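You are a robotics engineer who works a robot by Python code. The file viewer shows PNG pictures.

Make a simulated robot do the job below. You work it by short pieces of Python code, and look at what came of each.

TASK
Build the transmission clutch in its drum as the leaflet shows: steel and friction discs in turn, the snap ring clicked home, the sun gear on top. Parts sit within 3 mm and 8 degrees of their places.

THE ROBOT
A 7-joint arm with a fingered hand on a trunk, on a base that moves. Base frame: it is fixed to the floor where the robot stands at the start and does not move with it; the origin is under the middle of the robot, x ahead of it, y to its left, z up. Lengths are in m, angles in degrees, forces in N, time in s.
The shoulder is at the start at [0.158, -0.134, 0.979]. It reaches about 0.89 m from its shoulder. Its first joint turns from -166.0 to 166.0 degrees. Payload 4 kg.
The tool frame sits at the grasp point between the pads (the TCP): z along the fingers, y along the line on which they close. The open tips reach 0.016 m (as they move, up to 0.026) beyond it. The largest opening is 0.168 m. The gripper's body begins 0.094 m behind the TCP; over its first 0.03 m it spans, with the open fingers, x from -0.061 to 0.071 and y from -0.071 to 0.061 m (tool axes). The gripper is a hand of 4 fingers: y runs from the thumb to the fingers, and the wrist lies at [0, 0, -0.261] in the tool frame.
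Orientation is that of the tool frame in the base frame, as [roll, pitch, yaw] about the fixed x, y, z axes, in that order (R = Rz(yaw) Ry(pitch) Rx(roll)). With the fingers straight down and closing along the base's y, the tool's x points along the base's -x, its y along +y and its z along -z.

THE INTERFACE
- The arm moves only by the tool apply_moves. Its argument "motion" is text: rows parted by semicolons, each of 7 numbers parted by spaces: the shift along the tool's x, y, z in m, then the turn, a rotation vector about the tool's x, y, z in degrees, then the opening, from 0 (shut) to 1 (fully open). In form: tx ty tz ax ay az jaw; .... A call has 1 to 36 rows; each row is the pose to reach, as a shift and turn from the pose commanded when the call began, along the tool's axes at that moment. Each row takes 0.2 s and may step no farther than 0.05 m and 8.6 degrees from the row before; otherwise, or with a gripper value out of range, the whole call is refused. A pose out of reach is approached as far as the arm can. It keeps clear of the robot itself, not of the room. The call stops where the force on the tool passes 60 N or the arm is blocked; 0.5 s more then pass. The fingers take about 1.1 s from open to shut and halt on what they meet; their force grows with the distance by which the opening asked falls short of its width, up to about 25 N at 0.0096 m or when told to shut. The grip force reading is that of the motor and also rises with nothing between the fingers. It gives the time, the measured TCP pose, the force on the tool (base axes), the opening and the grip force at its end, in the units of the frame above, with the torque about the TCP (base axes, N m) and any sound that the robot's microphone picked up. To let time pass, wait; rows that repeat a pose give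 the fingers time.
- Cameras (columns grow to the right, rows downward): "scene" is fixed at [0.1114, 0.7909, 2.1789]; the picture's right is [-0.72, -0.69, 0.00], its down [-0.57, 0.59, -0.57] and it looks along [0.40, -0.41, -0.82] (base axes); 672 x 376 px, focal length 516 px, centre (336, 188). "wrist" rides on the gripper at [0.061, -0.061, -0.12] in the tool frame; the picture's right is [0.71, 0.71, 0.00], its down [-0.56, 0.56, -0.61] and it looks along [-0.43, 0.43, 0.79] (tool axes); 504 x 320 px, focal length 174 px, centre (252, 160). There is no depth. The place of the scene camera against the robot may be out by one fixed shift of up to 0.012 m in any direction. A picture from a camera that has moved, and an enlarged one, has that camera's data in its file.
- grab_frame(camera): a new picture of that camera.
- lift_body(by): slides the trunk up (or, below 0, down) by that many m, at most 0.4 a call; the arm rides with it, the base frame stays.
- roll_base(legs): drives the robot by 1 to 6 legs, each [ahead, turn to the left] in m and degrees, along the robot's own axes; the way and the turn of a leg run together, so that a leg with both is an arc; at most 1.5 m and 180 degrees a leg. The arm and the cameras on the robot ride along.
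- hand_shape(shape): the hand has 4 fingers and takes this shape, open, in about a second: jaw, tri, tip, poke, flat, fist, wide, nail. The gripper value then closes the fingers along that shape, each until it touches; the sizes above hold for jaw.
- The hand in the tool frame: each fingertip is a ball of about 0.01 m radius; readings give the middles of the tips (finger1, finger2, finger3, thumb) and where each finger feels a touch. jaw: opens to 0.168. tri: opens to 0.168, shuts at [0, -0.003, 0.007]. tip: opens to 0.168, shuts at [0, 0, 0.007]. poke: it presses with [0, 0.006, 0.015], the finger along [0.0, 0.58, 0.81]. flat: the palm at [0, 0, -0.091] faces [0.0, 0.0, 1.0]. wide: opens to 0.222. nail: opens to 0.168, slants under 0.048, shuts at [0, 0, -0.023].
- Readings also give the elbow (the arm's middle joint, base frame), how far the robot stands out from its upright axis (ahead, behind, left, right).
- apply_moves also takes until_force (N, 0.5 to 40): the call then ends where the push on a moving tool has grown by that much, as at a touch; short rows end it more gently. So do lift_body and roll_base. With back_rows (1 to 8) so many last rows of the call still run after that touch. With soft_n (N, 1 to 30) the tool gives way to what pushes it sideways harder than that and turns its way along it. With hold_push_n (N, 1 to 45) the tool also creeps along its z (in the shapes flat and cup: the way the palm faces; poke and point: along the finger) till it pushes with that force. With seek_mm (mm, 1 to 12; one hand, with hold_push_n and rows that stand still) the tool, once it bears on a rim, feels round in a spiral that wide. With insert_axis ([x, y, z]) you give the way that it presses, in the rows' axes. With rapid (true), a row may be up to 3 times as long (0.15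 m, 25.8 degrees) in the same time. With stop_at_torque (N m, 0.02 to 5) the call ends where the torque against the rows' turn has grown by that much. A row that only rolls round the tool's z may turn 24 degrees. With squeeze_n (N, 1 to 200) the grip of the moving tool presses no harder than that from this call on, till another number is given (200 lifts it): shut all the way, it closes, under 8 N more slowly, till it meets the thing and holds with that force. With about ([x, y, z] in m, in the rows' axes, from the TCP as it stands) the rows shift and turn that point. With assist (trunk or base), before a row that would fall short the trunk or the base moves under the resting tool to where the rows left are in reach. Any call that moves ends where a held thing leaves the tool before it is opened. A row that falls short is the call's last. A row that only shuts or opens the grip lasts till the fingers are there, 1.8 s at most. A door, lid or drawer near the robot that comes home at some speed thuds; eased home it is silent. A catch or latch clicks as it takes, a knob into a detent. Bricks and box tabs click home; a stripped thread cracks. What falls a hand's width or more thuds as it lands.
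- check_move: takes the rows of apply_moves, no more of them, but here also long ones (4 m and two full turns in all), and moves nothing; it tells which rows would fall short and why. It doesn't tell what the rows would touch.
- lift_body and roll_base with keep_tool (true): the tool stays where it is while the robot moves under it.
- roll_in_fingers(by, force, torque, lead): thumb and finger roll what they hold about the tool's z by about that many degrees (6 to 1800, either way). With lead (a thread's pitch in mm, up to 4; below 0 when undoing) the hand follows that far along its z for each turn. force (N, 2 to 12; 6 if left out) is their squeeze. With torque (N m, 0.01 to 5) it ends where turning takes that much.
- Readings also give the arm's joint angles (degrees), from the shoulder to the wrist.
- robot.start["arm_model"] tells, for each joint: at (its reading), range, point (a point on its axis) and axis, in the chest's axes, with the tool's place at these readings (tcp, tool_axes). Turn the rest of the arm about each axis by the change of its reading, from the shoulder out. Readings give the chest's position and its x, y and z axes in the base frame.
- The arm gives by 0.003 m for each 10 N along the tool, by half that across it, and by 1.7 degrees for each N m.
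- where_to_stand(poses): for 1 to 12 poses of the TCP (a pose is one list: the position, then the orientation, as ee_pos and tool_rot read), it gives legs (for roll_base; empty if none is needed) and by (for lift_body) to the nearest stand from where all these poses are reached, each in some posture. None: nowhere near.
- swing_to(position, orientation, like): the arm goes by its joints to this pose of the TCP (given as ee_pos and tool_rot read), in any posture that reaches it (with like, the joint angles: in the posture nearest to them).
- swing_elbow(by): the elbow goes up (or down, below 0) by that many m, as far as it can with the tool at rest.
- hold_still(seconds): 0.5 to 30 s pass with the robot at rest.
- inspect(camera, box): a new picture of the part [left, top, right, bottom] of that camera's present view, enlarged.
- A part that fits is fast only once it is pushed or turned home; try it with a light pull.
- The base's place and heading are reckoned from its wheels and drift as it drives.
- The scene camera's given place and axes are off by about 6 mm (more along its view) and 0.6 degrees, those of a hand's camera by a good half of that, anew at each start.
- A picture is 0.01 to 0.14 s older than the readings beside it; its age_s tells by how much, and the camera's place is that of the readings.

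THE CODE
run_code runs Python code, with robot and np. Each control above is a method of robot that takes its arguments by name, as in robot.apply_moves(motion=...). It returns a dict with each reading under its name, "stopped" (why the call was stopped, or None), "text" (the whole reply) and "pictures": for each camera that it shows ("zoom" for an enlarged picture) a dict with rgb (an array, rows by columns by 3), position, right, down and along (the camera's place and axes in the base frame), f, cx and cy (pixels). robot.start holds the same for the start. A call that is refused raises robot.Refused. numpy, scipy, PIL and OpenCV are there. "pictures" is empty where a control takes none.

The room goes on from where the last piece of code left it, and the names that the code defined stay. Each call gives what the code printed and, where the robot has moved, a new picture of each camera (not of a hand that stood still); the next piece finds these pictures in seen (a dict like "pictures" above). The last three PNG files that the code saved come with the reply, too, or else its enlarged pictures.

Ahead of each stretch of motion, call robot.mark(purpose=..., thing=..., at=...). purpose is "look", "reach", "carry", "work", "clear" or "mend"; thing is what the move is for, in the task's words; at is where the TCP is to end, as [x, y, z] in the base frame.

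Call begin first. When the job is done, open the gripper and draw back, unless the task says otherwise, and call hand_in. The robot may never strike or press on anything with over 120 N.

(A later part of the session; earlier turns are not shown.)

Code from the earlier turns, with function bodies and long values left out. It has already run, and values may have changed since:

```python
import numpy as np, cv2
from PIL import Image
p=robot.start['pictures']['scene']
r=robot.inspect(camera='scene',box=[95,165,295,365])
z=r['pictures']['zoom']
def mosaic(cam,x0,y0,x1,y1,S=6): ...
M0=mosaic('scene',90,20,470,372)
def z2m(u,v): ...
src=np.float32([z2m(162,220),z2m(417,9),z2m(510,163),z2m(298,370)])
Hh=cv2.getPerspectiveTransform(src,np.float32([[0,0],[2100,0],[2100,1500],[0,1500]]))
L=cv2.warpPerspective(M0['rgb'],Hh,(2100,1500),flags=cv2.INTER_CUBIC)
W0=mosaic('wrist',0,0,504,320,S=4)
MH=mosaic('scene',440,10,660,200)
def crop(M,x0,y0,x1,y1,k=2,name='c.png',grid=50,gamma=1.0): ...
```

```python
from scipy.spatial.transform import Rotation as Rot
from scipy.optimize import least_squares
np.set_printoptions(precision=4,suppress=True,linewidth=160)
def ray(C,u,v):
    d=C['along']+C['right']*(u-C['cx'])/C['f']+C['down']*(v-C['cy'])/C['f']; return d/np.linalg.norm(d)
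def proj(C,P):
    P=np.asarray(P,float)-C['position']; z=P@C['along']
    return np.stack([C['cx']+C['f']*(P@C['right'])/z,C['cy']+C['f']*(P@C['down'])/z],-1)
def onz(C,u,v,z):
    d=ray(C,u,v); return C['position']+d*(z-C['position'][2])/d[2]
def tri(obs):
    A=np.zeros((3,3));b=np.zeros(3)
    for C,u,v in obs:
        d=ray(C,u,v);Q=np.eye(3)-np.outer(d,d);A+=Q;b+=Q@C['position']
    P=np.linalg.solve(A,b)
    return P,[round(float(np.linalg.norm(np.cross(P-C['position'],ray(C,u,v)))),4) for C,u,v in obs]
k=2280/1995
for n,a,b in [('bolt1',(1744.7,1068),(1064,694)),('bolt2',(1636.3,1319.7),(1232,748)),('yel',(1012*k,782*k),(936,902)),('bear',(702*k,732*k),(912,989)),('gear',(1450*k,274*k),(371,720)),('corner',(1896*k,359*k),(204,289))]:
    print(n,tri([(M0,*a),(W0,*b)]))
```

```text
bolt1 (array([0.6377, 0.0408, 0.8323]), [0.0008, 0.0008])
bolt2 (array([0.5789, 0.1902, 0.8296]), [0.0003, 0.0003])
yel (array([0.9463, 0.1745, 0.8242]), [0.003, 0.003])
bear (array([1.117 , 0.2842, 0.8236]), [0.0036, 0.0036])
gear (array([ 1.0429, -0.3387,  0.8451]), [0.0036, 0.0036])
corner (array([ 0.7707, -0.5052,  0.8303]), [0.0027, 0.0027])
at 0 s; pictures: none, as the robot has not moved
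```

```python
zt=0.82
def d3(u,v): return (1280+u/3,860+v/3)
def r1(u,v): return (1540+u/3,380+v/3)
def r2(u,v): return (1060+u/3,1250+v/3)
# drum: outer top corners, outer floor corners
top=[(667,145),(817,128),(1103,222),(1198,319),(1254,569),(1196,692),(953,853),(797,872),(499,772),(407,661),(366,410),(424,295)]
bot={2:(1084,453),4:(1228,798),5:(1181,912),6:(937,1079),7:(790,1097),8:(497,992),9:(410,893),11:(427,528)}
def model(p):
    cx,cy,ztop,R,a0,hw=p[:6]
    pts=[]
    for i in range(6):
        for s in (1,-1):
            a=a0-i*np.pi/3+s*hw
            pts.append([cx+R*np.cos(a),cy+R*np.sin(a),ztop])
    return np.array(pts)
def res(p,zfl):
    P=model(p); r=list((proj(M0,P)-np.array([d3(*t) for t in top])).ravel())
    for i,t in bot.items():
        Q=P[i].copy();Q[2]=zfl; r+=list(proj(M0,Q)-d3(*t))
    return r
for zfl in (0.84,0.85,0.86):
    s=least_squares(res,[0.68,0.15,0.9,0.07,-0.7,0.16],args=(zfl,)); print(zfl,s.x,np.degrees(s.x[4:]),np.abs(s.fun).max())
    c=s.x
    # shaft top
    f=least_squares(lambda z: proj(M0,[c[0],c[1],z[0]])-d3(814,355),[0.95]); print('shaft top',f.x,f.fun)
    f=least_squares(lambda z: proj(M0,[c[0],c[1],z[0]])-d3(802,630),[0.95]); print('collar top',f.x,f.fun)
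print('plate',[onz(M0,*d3(*t),0.828) for t in [(1497,610),(1128,1485),(58,1110)]])
print('bolts',[onz(M0,*d3(*t),0.831) for t in [(1394,624),(1069,1379),(169,1059)]])
for n,(u,v),z in [('blue',(1026,239),.826),('orange',(1274,372),.823),('gear',(1450,274),.84),('hub',(1716,384),.87),('piston',(1213,481),.84),('yel',(1012,782),.823),('bear',(702,732),.824)]:
    print(n,onz(M0,u*k,v*k,z))
print('table',[onz(M0,u*k,v*k,zt) for u,v in [(1896,359),(1310,1846),(1020,113),(0,1733)]])
print('leaflet',[onz(M0,u*k,v*k,zt) for u,v in [(1037,1217),(445,1795),(202,1551)]])
print('rack1',[onz(M0,*r1(*t),0.825) for t in [(66,1422),(692,1622),(1062,765)]])
print('rack2',[onz(M0,*r2(*t),0.825) for t in [(197,1455),(925,1752),(1393,670)]])
crop(M0,1100,220,1740,680,2.5,'parts.png',gamma=0.8);
```

```text
0.84 [ 0.6966  0.1307  0.9092  0.0754 -0.6694  0.17  ] [-38.3515   9.7411] 1.9066777687110061
shaft top [0.9477] [-1.0842 -0.0365]
collar top [0.8674] [-0.1739 -0.0059]
0.85 [ 0.6923  0.1357  0.9187  0.0748 -0.6694  0.17  ] [-38.3515   9.7411] 1.9066778666065147
shaft top [0.9569] [-1.0842 -0.0365]
collar top [0.8772] [-0.1739 -0.0059]
0.86 [ 0.6879  0.1406  0.9282  0.0742 -0.6694  0.17  ] [-38.3515   9.7411] 1.906677840400107
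shaft top [0.9661] [-1.0842 -0.0365]
collar top [0.887] [-0.1739 -0.0059]
plate [array([0.6292, 0.0234, 0.828 ]), array([0.5595, 0.1974, 0.828 ]), array([0.7378, 0.2694, 0.828 ])]
bolts [array([0.6391, 0.0398, 0.831 ]), array([0.5788, 0.1907, 0.831 ]), array([0.7301, 0.2506, 0.831 ])]
blue [ 1.3076 -0.1717  0.826 ]
orange [ 1.0839 -0.2015  0.823 ]
gear [ 1.0497 -0.3472  0.84  ]
hub [ 0.8268 -0.3663  0.87  ]
piston [ 1.0294 -0.0865  0.84  ]
yel [0.9504 0.1721 0.823 ]
bear [1.1209 0.2821 0.824 ]
table [array([ 0.7779, -0.5183,  0.82  ]), array([0.3658, 0.5135, 0.82  ]), array([ 1.4198, -0.2689,  0.82  ]), array([0.8776, 0.9293, 0.82  ])]
leaflet [array([0.7159, 0.3697, 0.82  ]), array([0.6915, 0.7927, 0.82  ]), array([0.8863, 0.8057, 0.82  ])]
rack1 [array([ 0.808 , -0.0011,  0.825 ]), array([ 0.6948, -0.0463,  0.825 ]), array([ 0.7787, -0.2535,  0.825 ])]
rack2 [array([0.6035, 0.5112, 0.825 ]), array([0.4903, 0.4671, 0.825 ]), array([0.5629, 0.2882, 0.825 ])]
at 0 s; pictures: parts.png
```

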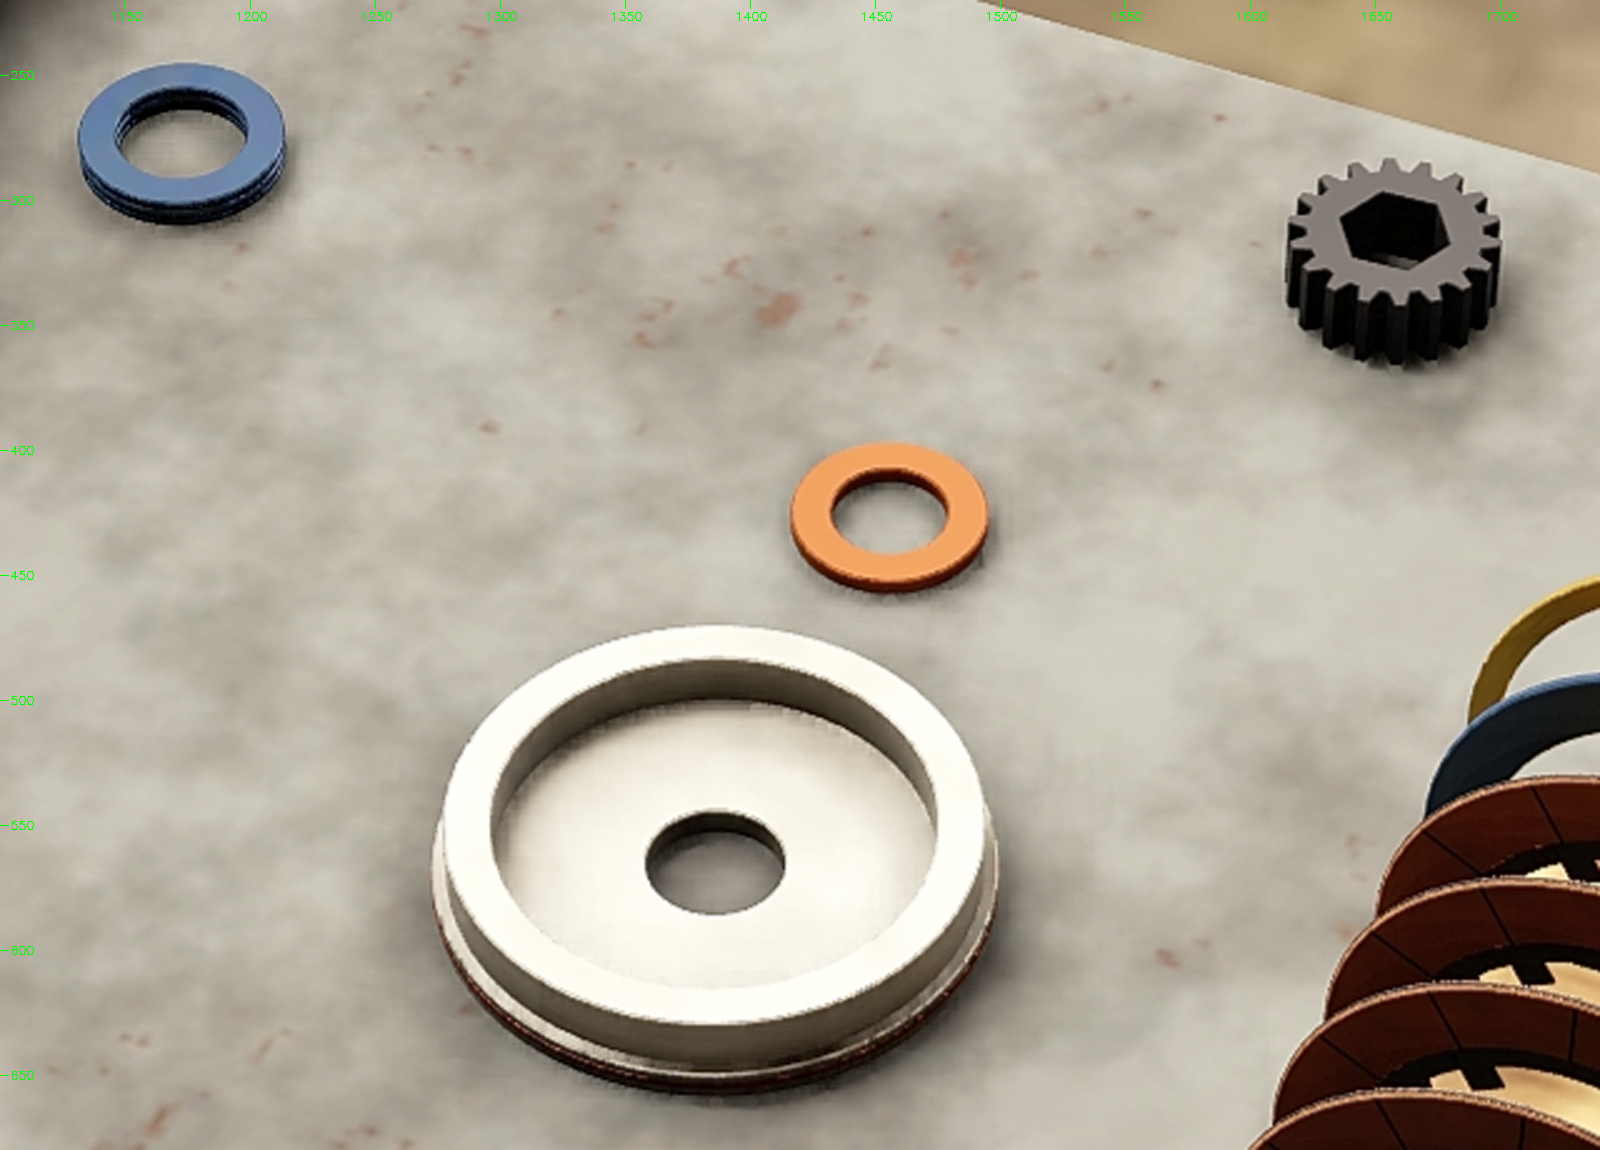

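```python
YAW=np.radians(21.65)
U=np.array([np.cos(YAW),np.sin(YAW),0]);V=np.array([-np.sin(YAW),np.cos(YAW),0]);Z=np.array([0,0,1.])
def uv(P): P=np.asarray(P); return np.array([P@U,P@V,P[2]])
def xyz(u,v,z): return u*U+v*V+z*Z
def circ(C,pts,z):
    Q=np.array([onz(C,u,v,z)[:2] for u,v in pts]); A=np.c_[2*Q,np.ones(len(Q))]; s=np.linalg.lstsq(A,(Q**2).sum(1),rcond=None)[0]
    R=np.sqrt(s[2]+s[0]**2+s[1]**2); return uv([s[0],s[1],z]),round(R,4)
def pp(l): return [(1100+u/2.5,220+v/2.5) for u,v in l]
print('piston rim out',circ(M0,pp([(715,624),(444,825),(983,822),(715,1024)]),.842))
print('piston rim in',circ(M0,pp([(715,658),(491,822),(938,822)]),.842))
print('piston base',circ(M0,pp([(432,870),(999,862),(715,1077)]),.828))
print('piston hole',circ(M0,pp([(645,862),(786,862),(715,810),(715,915)]),.828))
print('blue',circ(M0,pp([(78,135),(286,130),(183,62),(183,202)]),.829),circ(M0,pp([(115,135),(249,130),(183,86),(183,178)]),.829))
print('orange',circ(M0,pp([(791,512),(989,512),(890,442),(890,583)]),.824),circ(M0,pp([(830,512),(949,512),(890,467),(890,556)]),.824))
print('gear',circ(M0,pp([(1288,228),(1502,236),(1390,158),(1400,306)]),.845))
print('hub',circ(M0,[r1(*t) for t in [(1050,218),(1461,245),(1240,85),(1290,378),(1100,325)]],.862))
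print('boss',circ(M0,[r1(*t) for t in [(1163,175),(1367,183),(1265,103),(1265,250)]],.874))
# heights
def hgt(C,a,b,z0):
    P=onz(C,*a,z0); f=least_squares(lambda z: proj(C,[P[0],P[1],z[0]])-np.array(b),[z0]); return round(f.x[0]-z0,4)
print('hub h',hgt(M0,r1(1200,487),r1(1222,374),zt),'boss h',hgt(M0,r1(1265,298),r1(1270,250),.862),'gear h',hgt(M0,*pp([(1397,366),(1400,306)]),zt))
print('blue h',hgt(M0,*pp([(183,224),(183,202)]),zt),'orange h',hgt(M0,*pp([(890,593),(890,583)]),zt),'piston h',hgt(M0,*pp([(715,1094),(715,1077)]),zt),hgt(M0,*pp([(715,700),(715,658)]),.828))
print('rack h',hgt(M0,r1(668,1600),r1(672,1492),.825),hgt(M0,r2(890,1725),r2(885,1648),.825))
# table legs from wrist
print('leg foot',[uv(onz(W0,*t,0)) for t in [(720,198),(745,210),(742,235)]])
print('leg foot scene',[uv(onz(M0,u*k,v*k,0)) for u,v in [(1690,1035),(1668,1030)]])
P=onz(W0,742,235,0)
def onu(C,a,b,u0):
    d=ray(C,a,b); return uv(C['position']+d*(u0-C['position']@U)/(d@U))
for u0 in (0.56,0.58,0.6): print(u0,'apron',onu(W0,678,243,u0),onu(W0,1103,428,u0),onu(M0,1725*k,853*k,u0),onu(M0,1494*k,1446*k,u0))
print('base',[onz(W0,*t,0.25) for t in [(1130,40),(1290,280),(1330,298)]])
S=robot.grab_frame(camera='scene')['pictures']['scene']
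MB=mosaic('scene',380,190,672,376,S=3); Image.fromarray(MB['rgb']).save('base.png')
crop(M0,720,770,1250,970,3,'parts.png',gamma=1.0);
```

```text
piston rim out (array([ 0.9251, -0.4595,  0.842 ]), np.float64(0.0638))
piston rim in (array([ 0.925 , -0.4598,  0.842 ]), np.float64(0.0526))
piston base (array([ 0.9247, -0.4588,  0.828 ]), np.float64(0.0671))
piston hole (array([ 0.9249, -0.4592,  0.828 ]), np.float64(0.0168))
blue (array([ 1.1504, -0.6396,  0.829 ]), np.float64(0.0264)) (array([ 1.1504, -0.6395,  0.829 ]), np.float64(0.0172))
orange (array([ 0.9329, -0.5865,  0.824 ]), np.float64(0.0244)) (array([ 0.9331, -0.5867,  0.824 ]), np.float64(0.015))
gear (array([ 0.8456, -0.7054,  0.845 ]), np.float64(0.0267))
hub (array([ 0.6321, -0.6385,  0.862 ]), np.float64(0.0407))
boss (array([ 0.6323, -0.6417,  0.874 ]), np.float64(0.0202))
hub h 0.0322 boss h 0.0132 gear h 0.0202
blue h 0.0075 orange h 0.0036 piston h 0.0061 0.0144
rack h 0.0321 0.0317
leg foot [array([ 0.5655, -0.7383,  0.    ]), array([ 0.5662, -0.7007,  0.    ]), array([ 0.6017, -0.6989,  0.    ])]
leg foot scene [array([ 0.5593, -0.6997,  0.    ]), array([ 0.5803, -0.6971,  0.    ])]
0.56 apron [ 0.56   -0.6884  0.3097] [ 0.56   -0.1233  0.3052] [ 0.56   -0.6609  0.3444] [ 0.56   -0.0949  0.3386]
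0.58 apron [ 0.58   -0.7101  0.2427] [ 0.58   -0.1044  0.238 ] [ 0.58   -0.8255  0.1216] [ 0.58   -0.1908  0.1151]
0.6 apron [ 0.6    -0.7318  0.1758] [ 0.6    -0.0855  0.1707] [ 0.6    -0.99   -0.1012] [ 0.6    -0.2866 -0.1084]
base [array([ 0.277 , -0.1963,  0.25  ]), array([0.2789, 0.1328, 0.25  ]), array([0.2532, 0.1884, 0.25  ])]
at 0 s; pictures: base.png, parts.png
```

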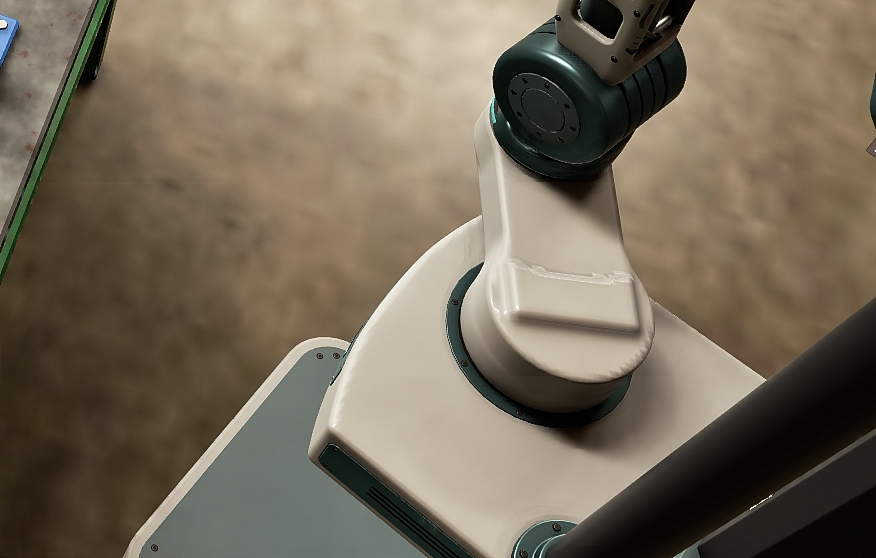

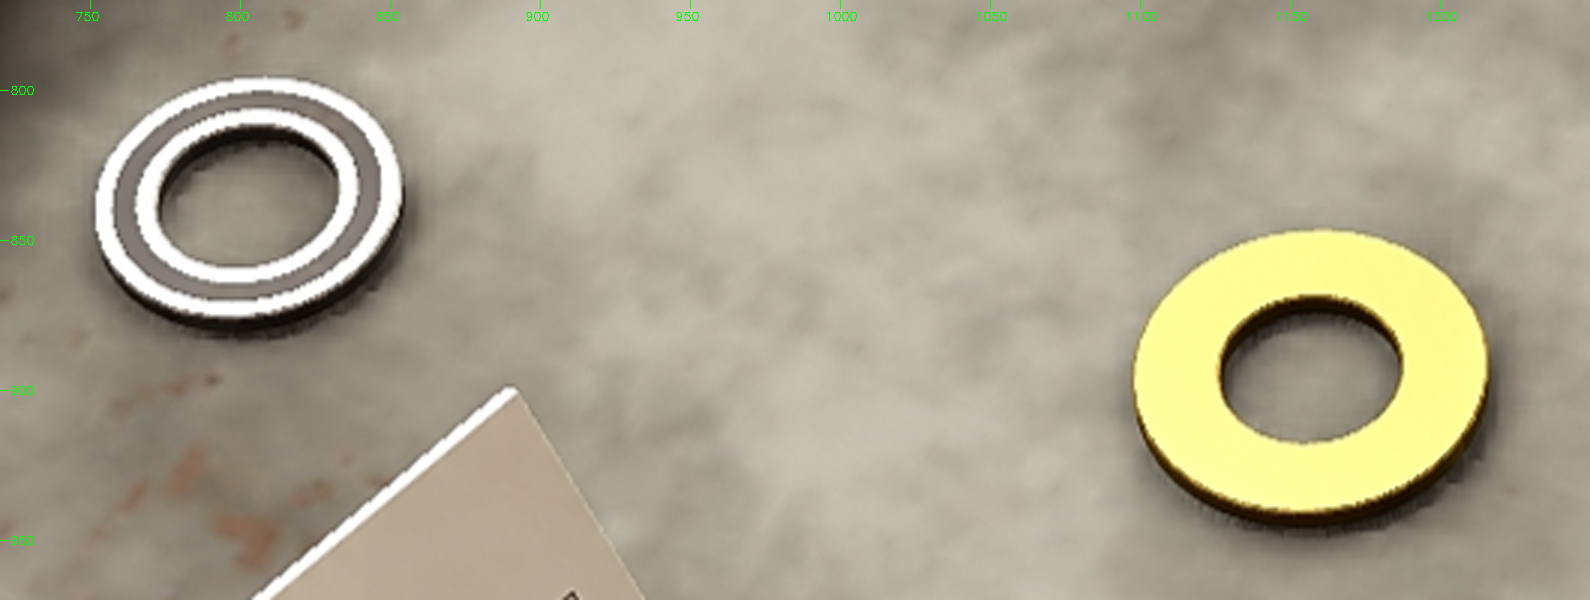

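```python
def p2(l): return [(720+u/3,770+v/3) for u,v in l]
print('bear',circ(M0,p2([(95,205),(404,185),(260,77),(240,318)]),.824),circ(M0,p2([(159,205),(340,188),(255,124),(240,267)]),.824),hgt(M0,*p2([(243,332),(240,318)]),zt))
print('yel',circ(M0,p2([(1133,378),(1489,362),(1320,229),(1300,514)]),.824),circ(M0,p2([(1218,372),(1404,365),(1315,294),(1305,443)]),.824),hgt(M0,*p2([(1302,528),(1300,514)]),zt))
for z in (0.80,0.82,0.84): print('chest',z,[onz(MB,u,v,z) for u,v in [(310,457),(340,360),(400,280),(480,217)]])
print('chest tri',tri([(MB,310,457),(W0,1893,428)]))
for z in (0.2,0.25,0.3): print('base',z,[onz(MB,u,v,z) for u,v in [(295,345),(130,540)]],[onz(W0,*t,z) for t in [(1130,40),(1290,280)]])
am=robot.start['arm_model']
AQ=np.array(am['at']);AP=np.array(am['point']);AA=np.array(am['axis']);AR=np.array(am['range']);AT=np.array(am['tcp']);ATR=np.array(am['tool_axes']).T
AA=AA/np.linalg.norm(AA,axis=1)[:,None]
def rodr(a,t):
    K=np.array([[0,-a[2],a[1]],[a[2],0,-a[0]],[-a[1],a[0],0]]);return np.eye(3)+np.sin(t)*K+(1-np.cos(t))*K@K
def fk(q,full=False):
    R=np.eye(3);t=np.zeros(3);pts=[];axs=[]
    for i in range(7):
        pts.append(R@AP[i]+t);axs.append(R@AA[i])
        Ri=rodr(AA[i],np.radians(q[i]-AQ[i])); t=t+R@(AP[i]-Ri@AP[i]); R=R@Ri
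    if full: return R@AT+t,R@ATR,np.array(pts),np.array(axs)
    return R@AT+t,R@ATR
print(fk(np.zeros(7),True))
def Rdown(yaw):  # tool y along direction yaw (deg, base frame)
    y=np.array([np.cos(np.radians(yaw)),np.sin(np.radians(yaw)),0]);z=-Z;return np.c_[np.cross(y,z),y,z]
def rpy(R): return Rot.from_matrix(R).as_euler('xyz',degrees=True)
def pose(P,R): return [float(x) for x in list(P)+list(rpy(R))]
Rd=Rdown(111.65)
for name,ps in [('all',[(0.925,-0.459,.84),(1.15,-0.64,.836),(1.146,-0.152,.836),(0.69,-0.118,1.0)]),('blue',[(1.15,-0.64,.836)]),('bear',[(1.146,-0.152,.836)]),('piston+drum',[(0.925,-0.459,.84),(0.69,-0.118,1.0)])]:
    r=robot.where_to_stand(poses=[pose(xyz(*p),Rd) for p in ps]); print(name,r['text'])
```

```text
bear (array([ 1.1458, -0.1523,  0.824 ]), np.float64(0.0284)) (array([ 1.146 , -0.1525,  0.824 ]), np.float64(0.0167)) 0.0043
yel (array([ 0.9463, -0.1904,  0.824 ]), np.float64(0.0326)) (array([ 0.9465, -0.1907,  0.824 ]), np.float64(0.017)) 0.0045
chest 0.8 [array([0.1436, 0.1847, 0.8   ]), array([0.176 , 0.0891, 0.8   ]), array([ 0.1802, -0.0188,  0.8   ]), array([ 0.1604, -0.1312,  0.8   ])]
chest 0.82 [array([0.1432, 0.1935, 0.82  ]), array([0.1751, 0.0993, 0.82  ]), array([ 0.1792, -0.0071,  0.82  ]), array([ 0.1597, -0.1179,  0.82  ])]
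chest 0.84 [array([0.1427, 0.2023, 0.84  ]), array([0.1742, 0.1095, 0.84  ]), array([0.1782, 0.0047, 0.84  ]), array([ 0.159 , -0.1045,  0.84  ])]
chest tri (array([0.1463, 0.2091, 0.8512]), [0.0043, 0.0043])
base 0.2 [array([ 0.2598, -0.192 ,  0.2   ]), array([0.2595, 0.1645, 0.2   ])] [array([ 0.2706, -0.1933,  0.2   ]), array([0.2726, 0.1523, 0.2   ])]
base 0.25 [array([ 0.2561, -0.1672,  0.25  ]), array([0.2558, 0.1804, 0.25  ])] [array([ 0.277 , -0.1963,  0.25  ]), array([0.2789, 0.1328, 0.25  ])]
base 0.3 [array([ 0.2523, -0.1423,  0.3   ]), array([0.252 , 0.1962, 0.3   ])] [array([ 0.2834, -0.1992,  0.3   ]), array([0.2852, 0.1132, 0.3   ])]
(array([ 0.226 , -0.    ,  0.8095]), array([[ 0.0002, -1.    , -0.0001],
       [ 1.    ,  0.0002, -0.0001],
       [ 0.0001, -0.0001,  1.    ]]), array([[ 0.06  ,  0.    , -0.1597],
       [ 0.226 , -0.    , -0.0797],
       [ 0.226 , -0.    ,  0.0001],
       [ 0.2619, -0.    ,  0.2624],
       [ 0.226 , -0.    ,  0.4739],
       [ 0.2261, -0.    ,  0.5488],
       [ 0.2261, -0.    ,  0.6188]]), array([[ 0.    ,  0.    , -1.    ],
       [ 0.    ,  0.    , -1.    ],
       [ 0.    ,  1.    ,  0.    ],
       [ 0.    ,  1.    ,  0.    ],
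       [ 1.    , -0.    , -0.    ],
       [ 0.0001,  1.    ,  0.0001],
       [-0.0001, -0.0001,  1.    ]]))
all legs: [[0.0, -7.1], [0.6047, 0.0], [0.0, 37.1]]
by: -0.2
blue legs: [[0.0, -26.6], [1.3416, 0.0], [0.0, 41.6]]
by: 0.0
bear legs: [[0.0, 15.9], [0.546, 0.0], [0.0, 14.1]]
by: -0.2
piston+drum legs: [[0.0, -21.8], [0.4039, 0.0], [0.0, 36.8]]
by: 0.0
at 0 s; pictures: scene, wrist
```

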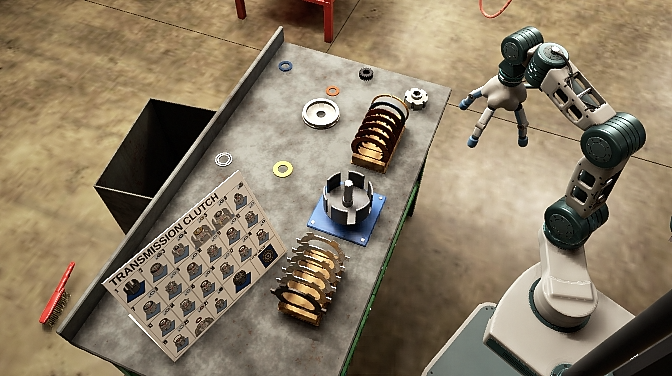

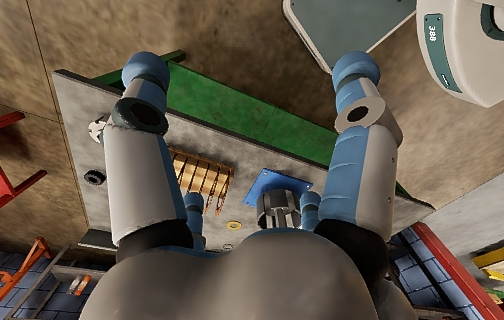

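```python
def Rz(d): return Rot.from_euler('z',d,degrees=True).as_matrix()
def Rax(a,d): return rodr(np.asarray(a,float)/np.linalg.norm(a),np.radians(d))
def Rzy(z,y):
    z=np.asarray(z,float);z=z/np.linalg.norm(z);y=np.asarray(y,float);y=y-z*(y@z);y/=np.linalg.norm(y);return np.c_[np.cross(y,z),y,z]
Pc=np.array(robot.start['ee_pos']);Rc=Rot.from_euler('xyz',[180,0,180],degrees=True).as_matrix()
def rowtxt(rows,P0,R0):
    return '; '.join(' '.join('%.5f'%x for x in list(R0.T@(P-P0))+list(Rot.from_matrix(R0.T@R).as_rotvec(degrees=True))+[j]) for P,R,j in rows)
def virt(stand,P,R):
    b=xyz(stand[0],stand[1],0);Rb=Rz(stand[2]);return Rb.T@(P-b),Rb.T@R
s30,c30=0.5,np.sqrt(3)/2
def seq(sg):
    Rr=Rzy(U*s30-Z*c30,sg*V); Rh=Rzy(U,-Z)
    return [(xyz(.69,-.118,1.05),Rzy(-Z,V)),(xyz(.66,-.47,1.03),Rr),(xyz(.66,-.47,.94),Rr),(xyz(.66,-.47,1.06),Rr),(xyz(.63,-.118,1.03),Rh),(xyz(.63,-.118,.915),Rh),(xyz(.58,-.118,.93),Rh),(xyz(.62,.1,1.03),Rr),(xyz(.65,.23,.96),Rr),(xyz(.65,.23,1.07),Rr),(xyz(.63,-.118,1.03),Rh),(xyz(.63,-.118,.93),Rh)]
for st in [(0.27,-0.35,21.65),(0.27,-0.42,21.65),(0.1,-0.2,21.65)]:
  for sg in (1,-1):
    rows=[(*virt(st,P,R),1) for P,R in seq(sg)]
    try:
        r=robot.check_move(motion=rowtxt(rows,Pc,Rc)); print(st,sg,r['text'][:600])
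    except Exception as e: print(st,sg,e)
```

```text
(0.27, -0.35, 21.65) 1 would fall short: row 5, 6, 7, 8, 10, 11, 12 (row 5: joint 2 at its end (1 is at the shoulder); short by 0.308 m and 91.0 degrees; another posture of the arm reaches the last pose; with assist the robot looks for a place from which the rows are in reach)
fingertips at the last pose, as now bent (base frame): [[0.369, 0.14, 0.93], [0.369, 0.233, 0.837], [0.369, 0.326, 0.93], [0.369, 0.233, 1.023]]
(0.27, -0.35, 21.65) -1 would fall short: row 5, 6, 7, 10, 11, 12 (row 5: joint 2, 5 at its end (1 is at the shoulder); short by 0.191 m and 148.0 degrees; another posture of the arm reaches the last pose; with assist the robot looks for a place from which the rows are in reach)
fingertips at the last pose, as now bent (base frame): [[0.369, 0.14, 0.93], [0.369, 0.233, 0.837], [0.369, 0.326, 0.93], [0.369, 0.233, 1.023]]
(0.27, -0.42, 21.65) 1 would fall short: row 5, 6, 7, 8, 9, 10, 11, 12 (row 5: joint 2 at its end (1 is at the shoulder); short by 0.325 m and 97.0 degrees; another posture of the arm reaches the last pose; with assist the robot looks for a place from which the rows are in reach)
fingertips at the last pose, as now bent (base frame): [[0.369, 0.21, 0.93], [0.369, 0.303, 0.837], [0.369, 0.396, 0.93], [0.369, 0.303, 1.023]]
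(0.27, -0.42, 21.65) -1 would fall short: row 5, 6, 9, 10, 11, 12 (row 5: joint 5 at its end (1 is at the shoulder); short by 0.203 m and 160.0 degrees; another posture of the arm reaches the last pose; with assist the robot looks for a place from which the rows are in reach)
fingertips at the last pose, as now bent (base frame): [[0.369, 0.21, 0.93], [0.369, 0.303, 0.837], [0.369, 0.396, 0.93], [0.369, 0.303, 1.023]]
(0.1, -0.2, 21.65) 1 would fall short: row 5, 6, 7, 11, 12 (row 5: joint 2, 5 at its end (1 is at the shoulder); short by 0.028 m and 8.0 degrees; another posture of the arm reaches the last pose; with assist the robot looks for a place from which the rows are in reach)
fingertips at the last pose, as now bent (base frame): [[0.539, -0.01, 0.93], [0.539, 0.083, 0.837], [0.539, 0.176, 0.93], [0.539, 0.083, 1.023]]
(0.1, -0.2, 21.65) -1 would fall short: row 5, 6, 7, 11, 12 (row 5: joint 4, 5 at its end (1 is at the shoulder); short by 0.035 m and 27.0 degrees; another posture of the arm reaches the last pose; with assist the robot looks for a place from which the rows are in reach)
fingertips at the last pose, as now bent (base frame): [[0.539, -0.01, 0.93], [0.539, 0.083, 0.837], [0.539, 0.176, 0.93], [0.539, 0.083, 1.023]]
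at 0 s; pictures: scene, wrist
```

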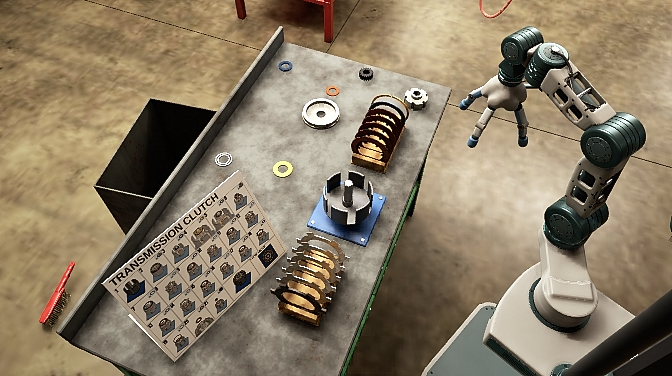

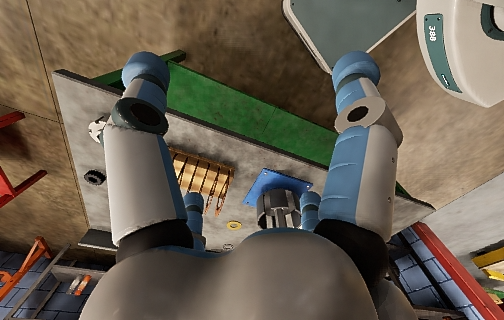

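```python
def ikstep(q,P,R,it=30,w=0.05):
    mid=AR.mean(1);half=(AR[:,1]-AR[:,0])/2
    for _ in range(it):
        p,r,pts,ax=fk(q,True)
        e=np.r_[P-p,Rot.from_matrix(R@r.T).as_rotvec()*0.3]
        J=np.r_[np.cross(ax,p-pts).T,ax.T*0.3]
        Jp=J.T@np.linalg.inv(J@J.T+1e-5*np.eye(6))
        g=-((q-mid)/half)**5*w
        dq=np.degrees(Jp@e+(np.eye(7)-Jp@J)@g)
        m=np.abs(dq).max()
        if m>8: dq*=8/m
        q=np.clip(q+dq,AR[:,0],AR[:,1])
    return q,np.linalg.norm(e)
def track(stand,cz,sq,q,n=5,it=5):
    out=[];prev=None;worst=0;mg=99
    for P,R in sq:
        P,R=virt(stand,P,R);P=P-[0,0,cz]
        if prev is None: q,e=ikstep(q,P,R,60)
        else:
            rv=Rot.from_matrix(R@prev[1].T).as_rotvec()
            for t in np.linspace(0,1,n+1)[1:]:
                q,e=ikstep(q,prev[0]+(P-prev[0])*t,Rot.from_rotvec(rv*t).as_matrix()@prev[1],it); worst=max(worst,e)
                mg=min(mg,np.min(np.minimum(q-AR[:,0],AR[:,1]-q)))
        prev=(P,R);out.append(q.round(0))
    return worst,mg,np.array(out)
import time;t0=time.time()
for ub in (-0.05,0.02,0.09):
  for vb in (-0.2,-0.1):
    for cz in (0.86,0.96,1.06):
        w,mg,o=track((ub,vb,21.65),cz,seq(1)[1:],AQ.copy()); print(ub,vb,cz,round(w,3),round(mg),o[1],o[4])
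print(time.time()-t0)
```

```text
-0.05 -0.2 0.86 0.624 0 [  42.  -28.   53.    2.   51.   99. -153.] [  82. -127.   84.    2.  -84.  115.  -17.]
-0.05 -0.2 0.96 0.795 0 [  62.  -55.   70.    2.   68.   94. -164.] [ 164. -135.  112.    2.   -2.   31. -172.]
-0.05 -0.2 1.06 0.043 2 [ 74. -60.  43.  66. -10.  41. -96.] [  62. -113.   68.   96.   77.  -37. -111.]
-0.05 -0.1 0.86 0.699 0 [  40.  -13.   49.   10.   37.  100. -151.] [ 164. -135.   98.    2.   -6.   25. -172.]
-0.05 -0.1 0.96 0.721 0 [  33.   -3.   75.    2.   51.  108. -166.] [ 164. -135.  110.    2.  -18.   29. -172.]
-0.05 -0.1 1.06 0.869 0 [  48.  -28.   85.    2.   80.   97. -172.] [ 164. -135.  118.    2.   16.   29. -172.]
0.02 -0.2 0.86 0.608 0 [  77.  -71.   50.    7.   54.   94. -150.] [  96. -135.   83.    2.  -84.  115.  -11.]
0.02 -0.2 0.96 1.043 0 [  91.  -86.   71.    2.   64.   93. -158.] [ 164. -135.  114.    2.   27.   63. -172.]
0.02 -0.2 1.06 0.267 0 [ 78. -61.  29.  89. -10.  32. -99.] [  66. -126.   68.  107.   84.  -30.  -96.]
0.02 -0.1 0.86 0.794 0 [  41.  -11.   52.    3.   61.  107. -172.] [ 164. -135.  105.    2.    7.   46. -172.]
0.02 -0.1 0.96 0.634 0 [  74.  -56.   70.    2.   70.   99. -172.] [-164.  135.  108.    2.   53.   13. -172.]
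0.02 -0.1 1.06 1.014 0 [  86.  -70.   86.    2.   74.   97. -172.] [ 164. -135.  118.    2.   71.   42. -172.]
0.09 -0.2 0.86 0.314 0 [ 102.  -95.   51.    7.   53.   94. -148.] [  60. -135.   19.  134.   83.  -13. -118.]
0.09 -0.2 0.96 1.047 0 [ 113. -107.   70.    2.   68.   93. -163.] [ 164. -135.  118.    2.   84.   39. -172.]
0.09 -0.2 1.06 0.145 0 [  81.  -62.   18.  107.  -10.   26. -102.] [  55. -134.   68.  127.   84.  -11.  -75.]
0.09 -0.1 0.86 0.955 0 [  84.  -64.   51.    5.   62.  101. -169.] [ 164. -135.  111.    2.   48.   46. -172.]
0.09 -0.1 0.96 0.997 0 [  99.  -82.   70.    2.   70.   99. -172.] [ 164. -135.  118.    2.   84.   38. -172.]
0.09 -0.1 1.06 1.119 0 [  95.  -65.   33.   83.  -18.   36. -106.] [ 108. -135.   71.  116.   84.  -43.  -77.]
2.7551426887512207
at 0 s; pictures: none, as the robot has not moved
```

```python
t0=time.time()
print(r.keys())
def seq2(sg):
    Rr=Rzy(U*s30-Z*c30,sg*V); Rh=Rzy(U,-Z)
    return [(xyz(.66,-.47,.94),Rr),(xyz(.66,-.47,1.04),Rr),(xyz(.63,-.118,1.02),Rh),(xyz(.63,-.118,.915),Rh),(xyz(.58,-.118,.93),Rh),(xyz(.62,.1,1.03),Rr),(xyz(.65,.23,.96),Rr),(xyz(.65,.23,1.06),Rr),(xyz(.63,-.118,1.02),Rh),(xyz(.63,-.118,.93),Rh),(xyz(.58,-.118,.93),Rh),(xyz(.66,-.32,1.0),Rr)]
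for ub in (-0.12,-0.06,0.0):
  for vb in (-0.2,-0.1):
    for dz in (0,0.1):
      for sg in (1,-1):
        rows=[(*virt((ub,vb,21.65),P+dz*Z,R),1) for P,R in seq2(sg)]
        try:
            r=robot.check_move(motion=rowtxt(rows,Pc,Rc)); print(ub,vb,dz,sg,r['text'].split('\n')[0][:130])
        except Exception as e: print(ub,vb,dz,sg,e)
print(time.time()-t0)
```

```text
dict_keys(['stopped', 'text', 'would fall short', 'fingertips at the last pose, as now bent (base frame)', 'pictures'])
-0.12 -0.2 0 1 would fall short: row 1, 2, 3, 4, 5, 6, 7, 8, 9 (row 1: joint 4, 7 at its end (1 is at the shoulder); short by 0.116 m and 10.0 de
-0.12 -0.2 0 -1 would fall short: row 1, 2, 3, 6, 7, 8, 9, 10, 11, 12 (row 1: joint 4, 5 at its end (1 is at the shoulder); short by 0.104 m and 5
-0.12 -0.2 0.1 1 would fall short: row 1, 2, 3, 6, 7, 8, 9 (row 1: joint 4, 7 at its end (1 is at the shoulder); short by 0.059 m and 5.0 degrees; 
-0.12 -0.2 0.1 -1 would fall short: row 1, 2, 3, 4, 5, 6, 7, 8, 9, 12 (row 1: joint 4 at its end (1 is at the shoulder); short by 0.079 m and 41.0 d
-0.12 -0.1 0 1 would fall short: row 1, 2, 3, 4, 5, 6, 8, 9 (row 1: joint 4, 7 at its end (1 is at the shoulder); short by 0.134 m and 11.0 degre
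-0.12 -0.1 0 -1 would fall short: row 1, 2, 3, 8, 9, 12 (row 1: joint 4, 6 at its end (1 is at the shoulder); short by 0.141 m and 62.0 degrees; a
-0.12 -0.1 0.1 1 would fall short: row 1, 2, 3, 7, 8, 9, 11 (row 1: joint 4 at its end (1 is at the shoulder); short by 0.101 m and 9.0 degrees; no
-0.12 -0.1 0.1 -1 would fall short: row 1, 2, 3, 4, 5, 6, 7, 8, 9, 12 (row 1: joint 6 at its end (1 is at the shoulder); short by 0.158 m and 76.0 d
-0.06 -0.2 0 1 would fall short: row 1, 2, 3, 4, 5, 6, 8, 9 (row 1: joint 4, 7 at its end (1 is at the shoulder); short by 0.099 m and 10.0 degre
-0.06 -0.2 0 -1 would fall short: row 1, 2, 3, 4, 5, 6, 8, 9, 12 (row 1: joint 4, 5, 6 at its end (1 is at the shoulder); short by 0.078 m and 43.
-0.06 -0.2 0.1 1 would fall short: row 1, 2, 3, 4, 5, 6, 7, 8, 9 (row 1: joint 4, 7 at its end (1 is at the shoulder); short by 0.036 m and 4.0 deg
-0.06 -0.2 0.1 -1 would fall short: row 1, 2, 3, 4, 5, 6, 7, 8, 9, 10, 11, 12 (row 1: joint 4, 5 at its end (1 is at the shoulder); short by 0.029 m
-0.06 -0.1 0 1 would fall short: row 1, 2, 3, 4, 5, 6 (row 1: joint 4, 7 at its end (1 is at the shoulder); short by 0.118 m and 11.0 degrees; an
-0.06 -0.1 0 -1 would fall short: row 1, 2, 3, 9 (row 1: joint 4, 5, 6 at its end (1 is at the shoulder); short by 0.089 m and 44.0 degrees; anoth
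-0.06 -0.1 0.1 1 would fall short: row 1, 2, 3, 8, 9 (row 1: joint 4, 7 at its end (1 is at the shoulder); short by 0.059 m and 6.0 degrees; anothe
-0.06 -0.1 0.1 -1 would fall short: row 1, 2, 3, 4, 5, 6, 7, 8, 9, 12 (row 1: joint 4 at its end (1 is at the shoulder); short by 0.072 m and 39.0 d
0.0 -0.2 0 1 would fall short: row 1, 2, 3, 4, 5, 6, 8, 9, 10, 12 (row 1: joint 4, 5, 7 at its end (1 is at the shoulder); short by 0.084 m and
0.0 -0.2 0 -1 would fall short: row 1, 2, 3, 4, 5, 6, 8, 9 (row 1: joint 4, 5, 6 at its end (1 is at the shoulder); short by 0.059 m and 37.0 de
0.0 -0.2 0.1 1 would fall short: row 1, 3, 4, 5, 6, 7, 8, 9, 10, 11, 12 (row 1: joint 4, 7 at its end (1 is at the shoulder); short by 0.029 m an
0.0 -0.2 0.1 -1 would fall short: row 1, 3, 4, 5, 7, 8, 9, 12 (row 1: joint 4, 5 at its end (1 is at the shoulder); short by 0.012 m and 9.0 degre
0.0 -0.1 0 1 would fall short: row 1, 2, 3, 4, 5, 6, 11 (row 1: joint 4, 7 at its end (1 is at the shoulder); short by 0.105 m and 11.0 degrees
0.0 -0.1 0 -1 would fall short: row 1, 2, 3, 4, 5, 6, 9, 10, 11, 12 (row 1: joint 4, 5, 6 at its end (1 is at the shoulder); short by 0.064 m an
0.0 -0.1 0.1 1 would fall short: row 1, 2, 3, 8, 9 (row 1: joint 4, 7 at its end (1 is at the shoulder); short by 0.047 m and 5.0 degrees; anothe
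0.0 -0.1 0.1 -1 would fall short: row 1, 2, 3, 8, 9, 12 (row 1: joint 4, 5 at its end (1 is at the shoulder); short by 0.017 m and 11.0 degrees; a
60.024983406066895
at 0 s; pictures: scene, wrist
```

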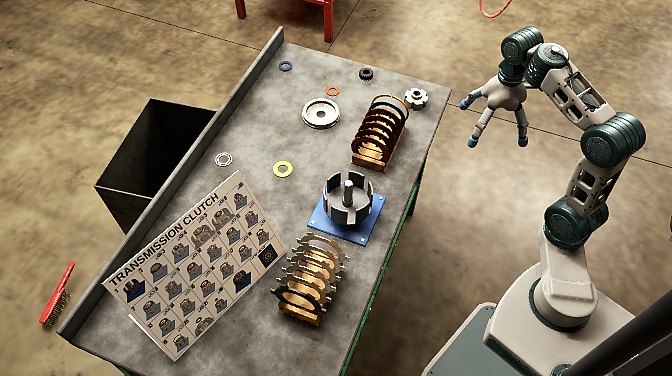

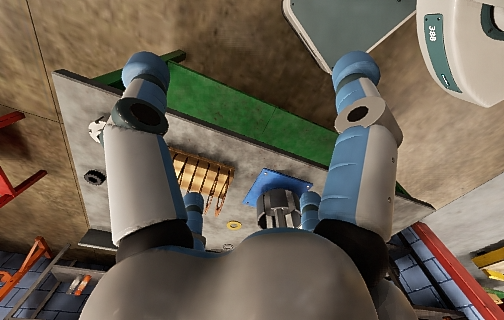

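```python
def ikfix(q0,P,R,j1,it=40):
    q=q0.copy();q[0]=j1
    for _ in range(it):
        p,r,pts,ax=fk(q,True)
        e=np.r_[P-p,Rot.from_matrix(R@r.T).as_rotvec()*0.3]
        if np.linalg.norm(e)<1e-4: break
        J=np.r_[np.cross(ax,p-pts).T,ax.T*0.3][:,1:]
        dq=np.degrees(np.linalg.solve(J.T@J+1e-5*np.eye(6),J.T@e));m=np.abs(dq).max()
        q[1:]+=dq*min(1,15/m)
    q[6]=(q[6]+180)%360-180
    J=np.r_[np.cross(ax,p-pts).T,ax.T*0.3]
    return q,np.linalg.norm(e),np.linalg.svd(J)[1][-1]
def best(stand,cz,P,R):
    P,R=virt(stand,P,R);P=P-[0,0,cz];W=P-R[:,2]*0.261;out=[]
    for j1 in range(-90,121,15):
        S=np.array([0.06+0.166*np.cos(np.radians(j1)),-0.166*np.sin(np.radians(j1))]);h=np.degrees(np.arctan2(W[1]-S[1],W[0]-S[0]))
        q,e,s=ikfix(np.array([j1,-h-j1,30,90,0,10,-120.]),P,R,j1)
        mg=np.min(np.minimum(q-AR[:,0],AR[:,1]-q)); mg=min(mg,q[3]-25,85-abs(q[5]))
        if e<1e-3: out.append((round(mg),q.round(0)))
    out.sort(key=lambda x:-x[0]); return out
Rr=Rzy(U*s30-Z*c30,V); Rh=Rzy(U,-Z)
keys=[(xyz(.66,-.5,.94),Rr),(xyz(.66,-.47,1.05),Rr),(xyz(.63,-.118,1.0),Rh),(xyz(.58,-.118,.915),Rh),(xyz(.65,.23,.96),Rr),(xyz(.65,.23,1.02),Rr)]
resu=[]
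for ub in (-0.08,-0.02,0.04,0.1):
  for vb in (-0.3,-0.22,-0.14):
    for cz in (0.94,1.0,1.06):
        bs=[best((ub,vb,21.65),cz,P,R) for P,R in keys]
        m=[b[0][0] if b else -99 for b in bs]; resu.append((min(m),ub,vb,cz,m,[b[0][1] if b else None for b in bs]))
resu.sort(key=lambda x:-x[0])
for x in resu[:8]: print(x[:5])
for q in resu[0][5]: print(q)
```

```text
(11, -0.08, -0.14, 1.06, [37, 18, 29, 11, 35, 18])
(4, -0.02, -0.14, 1.0, [38, 18, 23, 4, 35, 23])
(-2, -0.02, -0.14, 1.06, [48, 32, 13, -2, 45, 35])
(-3, 0.04, -0.22, 1.06, [51, 40, 3, -3, 42, 32])
(-5, 0.1, -0.22, 1.0, [47, 29, -1, -5, 36, 26])
(-5, 0.1, -0.22, 1.06, [48, 40, -5, -4, 45, 36])
(-8, 0.04, -0.14, 1.06, [52, 36, 3, -8, 49, 39])
(-10, 0.04, -0.14, 1.0, [43, 25, 8, -10, 39, 29])
[  30.    8.   46.   62.  -26.   45. -105.]
[ 30.   7.  44.  43. -41.  62. -86.]
[-75. 106.  47. 105. -52. -49. 136.]
[-90. 124.  66.  96. -65. -52. 120.]
[-30. -10.  45.  60.  29.  48. -76.]
[-45.   9.  48.  43.  36.  60. -90.]
at 0 s; pictures: none, as the robot has not moved
```

```python
def best(stand,cz,P,R):
    P,R=virt(stand,P,R);P=P-[0,0,cz];W=P-R[:,2]*0.261;out=[]
    for j1 in range(-90,121,15):
        S=np.array([0.06+0.166*np.cos(np.radians(j1)),-0.166*np.sin(np.radians(j1))]);h=np.degrees(np.arctan2(W[1]-S[1],W[0]-S[0]))
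        q0=np.array([j1,-h-j1,35,85,0,10,0.]); r=fk(q0)[1]; q0[6]=np.degrees(np.arctan2(-(R[:,1]@r[:,0]),R[:,1]@r[:,1]))
        q,e,s=ikfix(q0,P,R,j1,25)
        mg=np.min(np.minimum(q-AR[:,0],AR[:,1]-q)); mg=min(mg,q[3]-25,85-abs(q[5]))
        if e<1e-3: out.append((round(mg),q.round(0)))
    return out
C0=xyz(.69,-.118,0)
t0=time.time()
for hd,th in [(0,-1),(0,1),(60,-1)]:
    d=Rz(hd)@U; Rh=Rzy(d,th*Z)
    keys=[(xyz(.66,-.5,.94),Rr),(xyz(.66,-.47,1.04),Rr),(C0-d*.065+Z*1.0,Rh),(C0-d*.10+Z*.92,Rh),(xyz(.65,.23,.96),Rr),(xyz(.65,.23,1.02),Rr)]
    resu=[]
    for ub in (-0.1,-0.04,0.02,0.1,0.18):
      for vb in (-0.36,-0.24,-0.12,0.):
        for cz in (0.96,1.04):
            bs=[best((ub,vb,21.65),cz,P,R) for P,R in keys]
            m=[max([x[0] for x in b]) if b else -99 for b in bs]; resu.append((min(m),ub,vb,cz,m,[[int(x[1][0]) for x in b if x[0]>5] for b in bs],bs))
    resu.sort(key=lambda x:-x[0]); print(hd,th)
    for x in resu[:4]: print(x[:5],[(min(l),max(l),len(l)) if l else None for l in x[5]])
    for b in resu[0][6]: print(max(b,key=lambda x:x[0]))
print(time.time()-t0)
```

```text
0 -1
(5, -0.04, -0.12, 1.04, [41, 26, 20, 5, 42, 31]) [(15, 75, 5), (30, 60, 3), (-90, 90, 6), None, (-75, 0, 6), (-75, -15, 5)]
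(0, 0.1, 0.0, 1.04, [39, 26, 0, 0, 43, 41]) [(30, 90, 5), (45, 75, 3), None, None, (-90, 60, 11), (-90, 45, 10)]
(-4, 0.02, -0.12, 1.04, [47, 32, 4, -4, 47, 36]) [(0, 90, 7), (15, 75, 5), None, None, (-90, 15, 8), (-90, 0, 7)]
(-5, 0.1, -0.24, 1.04, [45, 39, -5, 0, 40, 31]) [(-60, 120, 13), (-45, 120, 12), None, None, (-90, -15, 6), (-90, -30, 5)]
(41, array([  45.,   -7.,   40.,   69.,  -25.,   44., -106.]))
(26, array([ 45.,  -9.,  35.,  55., -35.,  59., -91.]))
(20, array([-75., 114.,  42., 114., -64., -45., 125.]))
(5, array([-90., 130.,  61., 104., -72., -48., 113.]))
(42, array([-45.,  10.,  32.,  77.,  23.,  43., -75.]))
(31, array([-45.,   9.,  31.,  66.,  30.,  54., -83.]))
0 1
(5, -0.04, -0.12, 1.04, [41, 26, 20, 5, 42, 31]) [(15, 75, 5), (30, 60, 3), (-90, 90, 6), None, (-75, 0, 6), (-75, -15, 5)]
(0, 0.1, 0.0, 1.04, [39, 26, 0, 0, 43, 41]) [(30, 90, 5), (45, 75, 3), None, None, (-90, 60, 11), (-90, 45, 10)]
(-4, 0.02, -0.12, 1.04, [47, 32, 4, -4, 47, 36]) [(0, 90, 7), (15, 75, 5), None, None, (-90, 15, 8), (-90, 0, 7)]
(-5, 0.1, -0.24, 1.04, [45, 39, -5, 0, 40, 31]) [(-60, 120, 13), (-45, 120, 12), None, None, (-90, -15, 6), (-90, -30, 5)]
(41, array([  45.,   -7.,   40.,   69.,  -25.,   44., -106.]))
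(26, array([ 45.,  -9.,  35.,  55., -35.,  59., -91.]))
(20, array([-75., 114.,  42., 114., -64., -45., -55.]))
(5, array([-90., 130.,  61., 104., -72., -48., -67.]))
(42, array([-45.,  10.,  32.,  77.,  23.,  43., -75.]))
(31, array([-45.,   9.,  31.,  66.,  30.,  54., -83.]))
60 -1
(3, 0.1, -0.24, 1.04, [45, 39, 8, 3, 40, 31]) [(-60, 120, 13), (-45, 120, 12), (105, 120, 2), None, (-90, -15, 6), (-90, -30, 5)]
(2, 0.18, -0.24, 1.04, [36, 39, 2, 7, 43, 34]) [(-45, 120, 12), (-45, 120, 12), None, (0, 0, 1), (-90, -15, 6), (-90, -30, 5)]
(-4, -0.04, -0.12, 1.04, [41, 26, 0, -4, 42, 31]) [(15, 75, 5), (30, 60, 3), None, None, (-75, 0, 6), (-75, -15, 5)]
(-4, 0.18, -0.12, 1.04, [50, 37, -4, 3, 38, 40]) [(-15, 120, 10), (0, 120, 9), None, None, (-90, 30, 9), (-90, 15, 8)]
(45, array([ 90., -74.,  18., 102.,  -9.,  31., -99.]))
(39, array([ 75., -61.,   3., 101., -10.,  46., -95.]))
(8, array([ 120., -109.,   63.,   69.,  -76.,  -12.,  139.]))
(3, array([ 120., -104.,   75.,   67.,  -81.,  -11.,  129.]))
(40, array([-75.,  25.,  32.,  77.,  33.,  45., -69.]))
(31, array([-60.,   3.,  29.,  70.,  46.,  54., -77.]))
106.37553596496582
at 0 s; pictures: none, as the robot has not moved
```

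```python
hd0=Rz(-10.8)@np.array([1.,0,0])
entry=[(np.array([0.463,-0.193,1.0]),Rc,1),(np.array([0.463,-0.193,1.0])+hd0*0.16,Rax(np.cross(hd0,Z),40)@Rc,1)]
def seq3(th,sg,pit=8):
    Rr=Rzy(U*s30-Z*c30,sg*V); Rh=Rzy(U-Z*np.tan(np.radians(pit)),th*Z)
    return [(xyz(.66,-.47,.94),Rr),(xyz(.66,-.47,1.03),Rr),(xyz(.63,-.118,1.01),Rh),(xyz(.63,-.118,.915),Rh),(xyz(.59,-.118,.92),Rh),(xyz(.62,.08,1.0),Rr),(xyz(.65,.23,.96),Rr),(xyz(.65,.23,1.02),Rr),(xyz(.63,-.118,1.01),Rh),(xyz(.63,-.118,.93),Rh),(xyz(.59,-.118,.93),Rh),(xyz(.66,-.32,1.0),Rr)]
t0=time.time()
for ub in (-0.1,-0.05,0.0):
  for vb in (-0.2,-0.12,-0.04):
    for dz in (0.0,0.08):
      for th in (1,-1):
        rows=entry+[(*virt((ub,vb,21.65),P+dz*Z,R),1) for P,R in seq3(th,1)]
        try:
            r=robot.check_move(motion=rowtxt(rows,Pc,Rc)); print(ub,vb,dz,th,r['text'].split('\n')[0][17:150].replace('(1 is at the shoulder)',''))
        except Exception as e: print(ub,vb,dz,th,e)
print(time.time()-t0)
```

```text
-0.1 -0.2 0.0 1  row 9, 10 (row 9: the arm can't take that pose from this posture; short by 0.029 m and 0.0 degrees; another posture of the arm reach
-0.1 -0.2 0.0 -1  row 9, 10, 11 (row 9: the arm can't take that pose from this posture; short by 0.031 m and 0.0 degrees; another posture of the arm r
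-0.1 -0.2 0.08 1  row 4, 9, 10, 11 (row 4: the arm can't take that pose from this posture; short by 0.029 m and 0.0 degrees; another posture of the ar
-0.1 -0.2 0.08 -1  row 4, 9, 10, 11 (row 4: the arm can't take that pose from this posture; short by 0.029 m and 0.0 degrees; another posture of the ar
-0.1 -0.12 0.0 1  row 4 (row 4: the arm can't take that pose from this posture; short by 0.022 m and 0.0 degrees; another posture of the arm reaches t
-0.1 -0.12 0.0 -1  row 4 (row 4: the arm can't take that pose from this posture; short by 0.022 m and 0.0 degrees; another posture of the arm reaches t
-0.1 -0.12 0.08 1  row 3, 4, 5, 9, 10 (row 3: the arm can't take that pose from this posture; short by 0.004 m and 0.0 degrees; another posture of the 
-0.1 -0.12 0.08 -1  row 3, 4, 5, 9, 10, 11 (row 3: the arm can't take that pose from this posture; short by 0.004 m and 0.0 degrees; another posture of 
-0.1 -0.04 0.0 1  row 3, 4, 5 (row 3: the arm can't take that pose from this posture; short by 0.02 m and 1.0 degrees; another posture of the arm reac
-0.1 -0.04 0.0 -1  row 3, 4, 5 (row 3: the arm can't take that pose from this posture; short by 0.02 m and 1.0 degrees; another posture of the arm reac
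-0.1 -0.04 0.08 1  row 3, 4, 5, 10 (row 3: the arm can't take that pose from this posture; short by 0.042 m and 2.0 degrees; no clear posture reaches t
-0.1 -0.04 0.08 -1  row 3, 4, 5, 10 (row 3: the arm can't take that pose from this posture; short by 0.042 m and 2.0 degrees; no clear posture reaches t
-0.05 -0.2 0.0 1  row 10 (row 10: the arm can't take that pose from this posture; short by 0.021 m and 0.0 degrees; another posture of the arm reaches
-0.05 -0.2 0.0 -1  row 10 (row 10: the arm can't take that pose from this posture; short by 0.021 m and 0.0 degrees; another posture of the arm reaches
-0.05 -0.2 0.08 1  row 9, 10, 11 (row 9: the arm can't take that pose from this posture; short by 0.037 m and 0.0 degrees; another posture of the arm r
-0.05 -0.2 0.08 -1  row 9, 10, 11 (row 9: the arm can't take that pose from this posture; short by 0.037 m and 0.0 degrees; another posture of the arm r
-0.05 -0.12 0.0 1 each
-0.05 -0.12 0.0 -1 each
-0.05 -0.12 0.08 1  row 4, 5, 10 (row 4: the arm can't take that pose from this posture; short by 0.036 m and 0.0 degrees; another posture of the arm re
-0.05 -0.12 0.08 -1  row 4, 10 (row 4: the arm can't take that pose from this posture; short by 0.036 m and 0.0 degrees; another posture of the arm reach
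-0.05 -0.04 0.0 1  row 4, 5 (row 4: the arm can't take that pose from this posture; short by 0.046 m and 0.0 degrees; another posture of the arm reache
-0.05 -0.04 0.0 -1  row 4 (row 4: the arm can't take that pose from this posture; short by 0.046 m and 0.0 degrees; another posture of the arm reaches t
-0.05 -0.04 0.08 1  row 3, 4, 5 (row 3: the arm can't take that pose from this posture; short by 0.016 m and 1.0 degrees; another posture of the arm rea
-0.05 -0.04 0.08 -1  row 3, 4, 5 (row 3: the arm can't take that pose from this posture; short by 0.016 m and 1.0 degrees; another posture of the arm rea
0.0 -0.2 0.0 1 each
0.0 -0.2 0.0 -1 each
0.0 -0.2 0.08 1  row 10 (row 10: the arm can't take that pose from this posture; short by 0.047 m and 0.0 degrees; another posture of the arm reaches
0.0 -0.2 0.08 -1  row 10, 11 (row 10: the arm can't take that pose from this posture; short by 0.047 m and 0.0 degrees; another posture of the arm rea
0.0 -0.12 0.0 1 each
0.0 -0.12 0.0 -1 each
0.0 -0.12 0.08 1 each
0.0 -0.12 0.08 -1 each
0.0 -0.04 0.0 1 each
0.0 -0.04 0.0 -1 each
0.0 -0.04 0.08 1  row 4, 5 (row 4: the arm can't take that pose from this posture; short by 0.069 m and 0.0 degrees; another posture of the arm reache
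0.0 -0.04 0.08 -1  row 4 (row 4: the arm can't take that pose from this posture; short by 0.069 m and 0.0 degrees; another posture of the arm reaches t
48.258087158203125
at 0 s; pictures: scene, wrist
```

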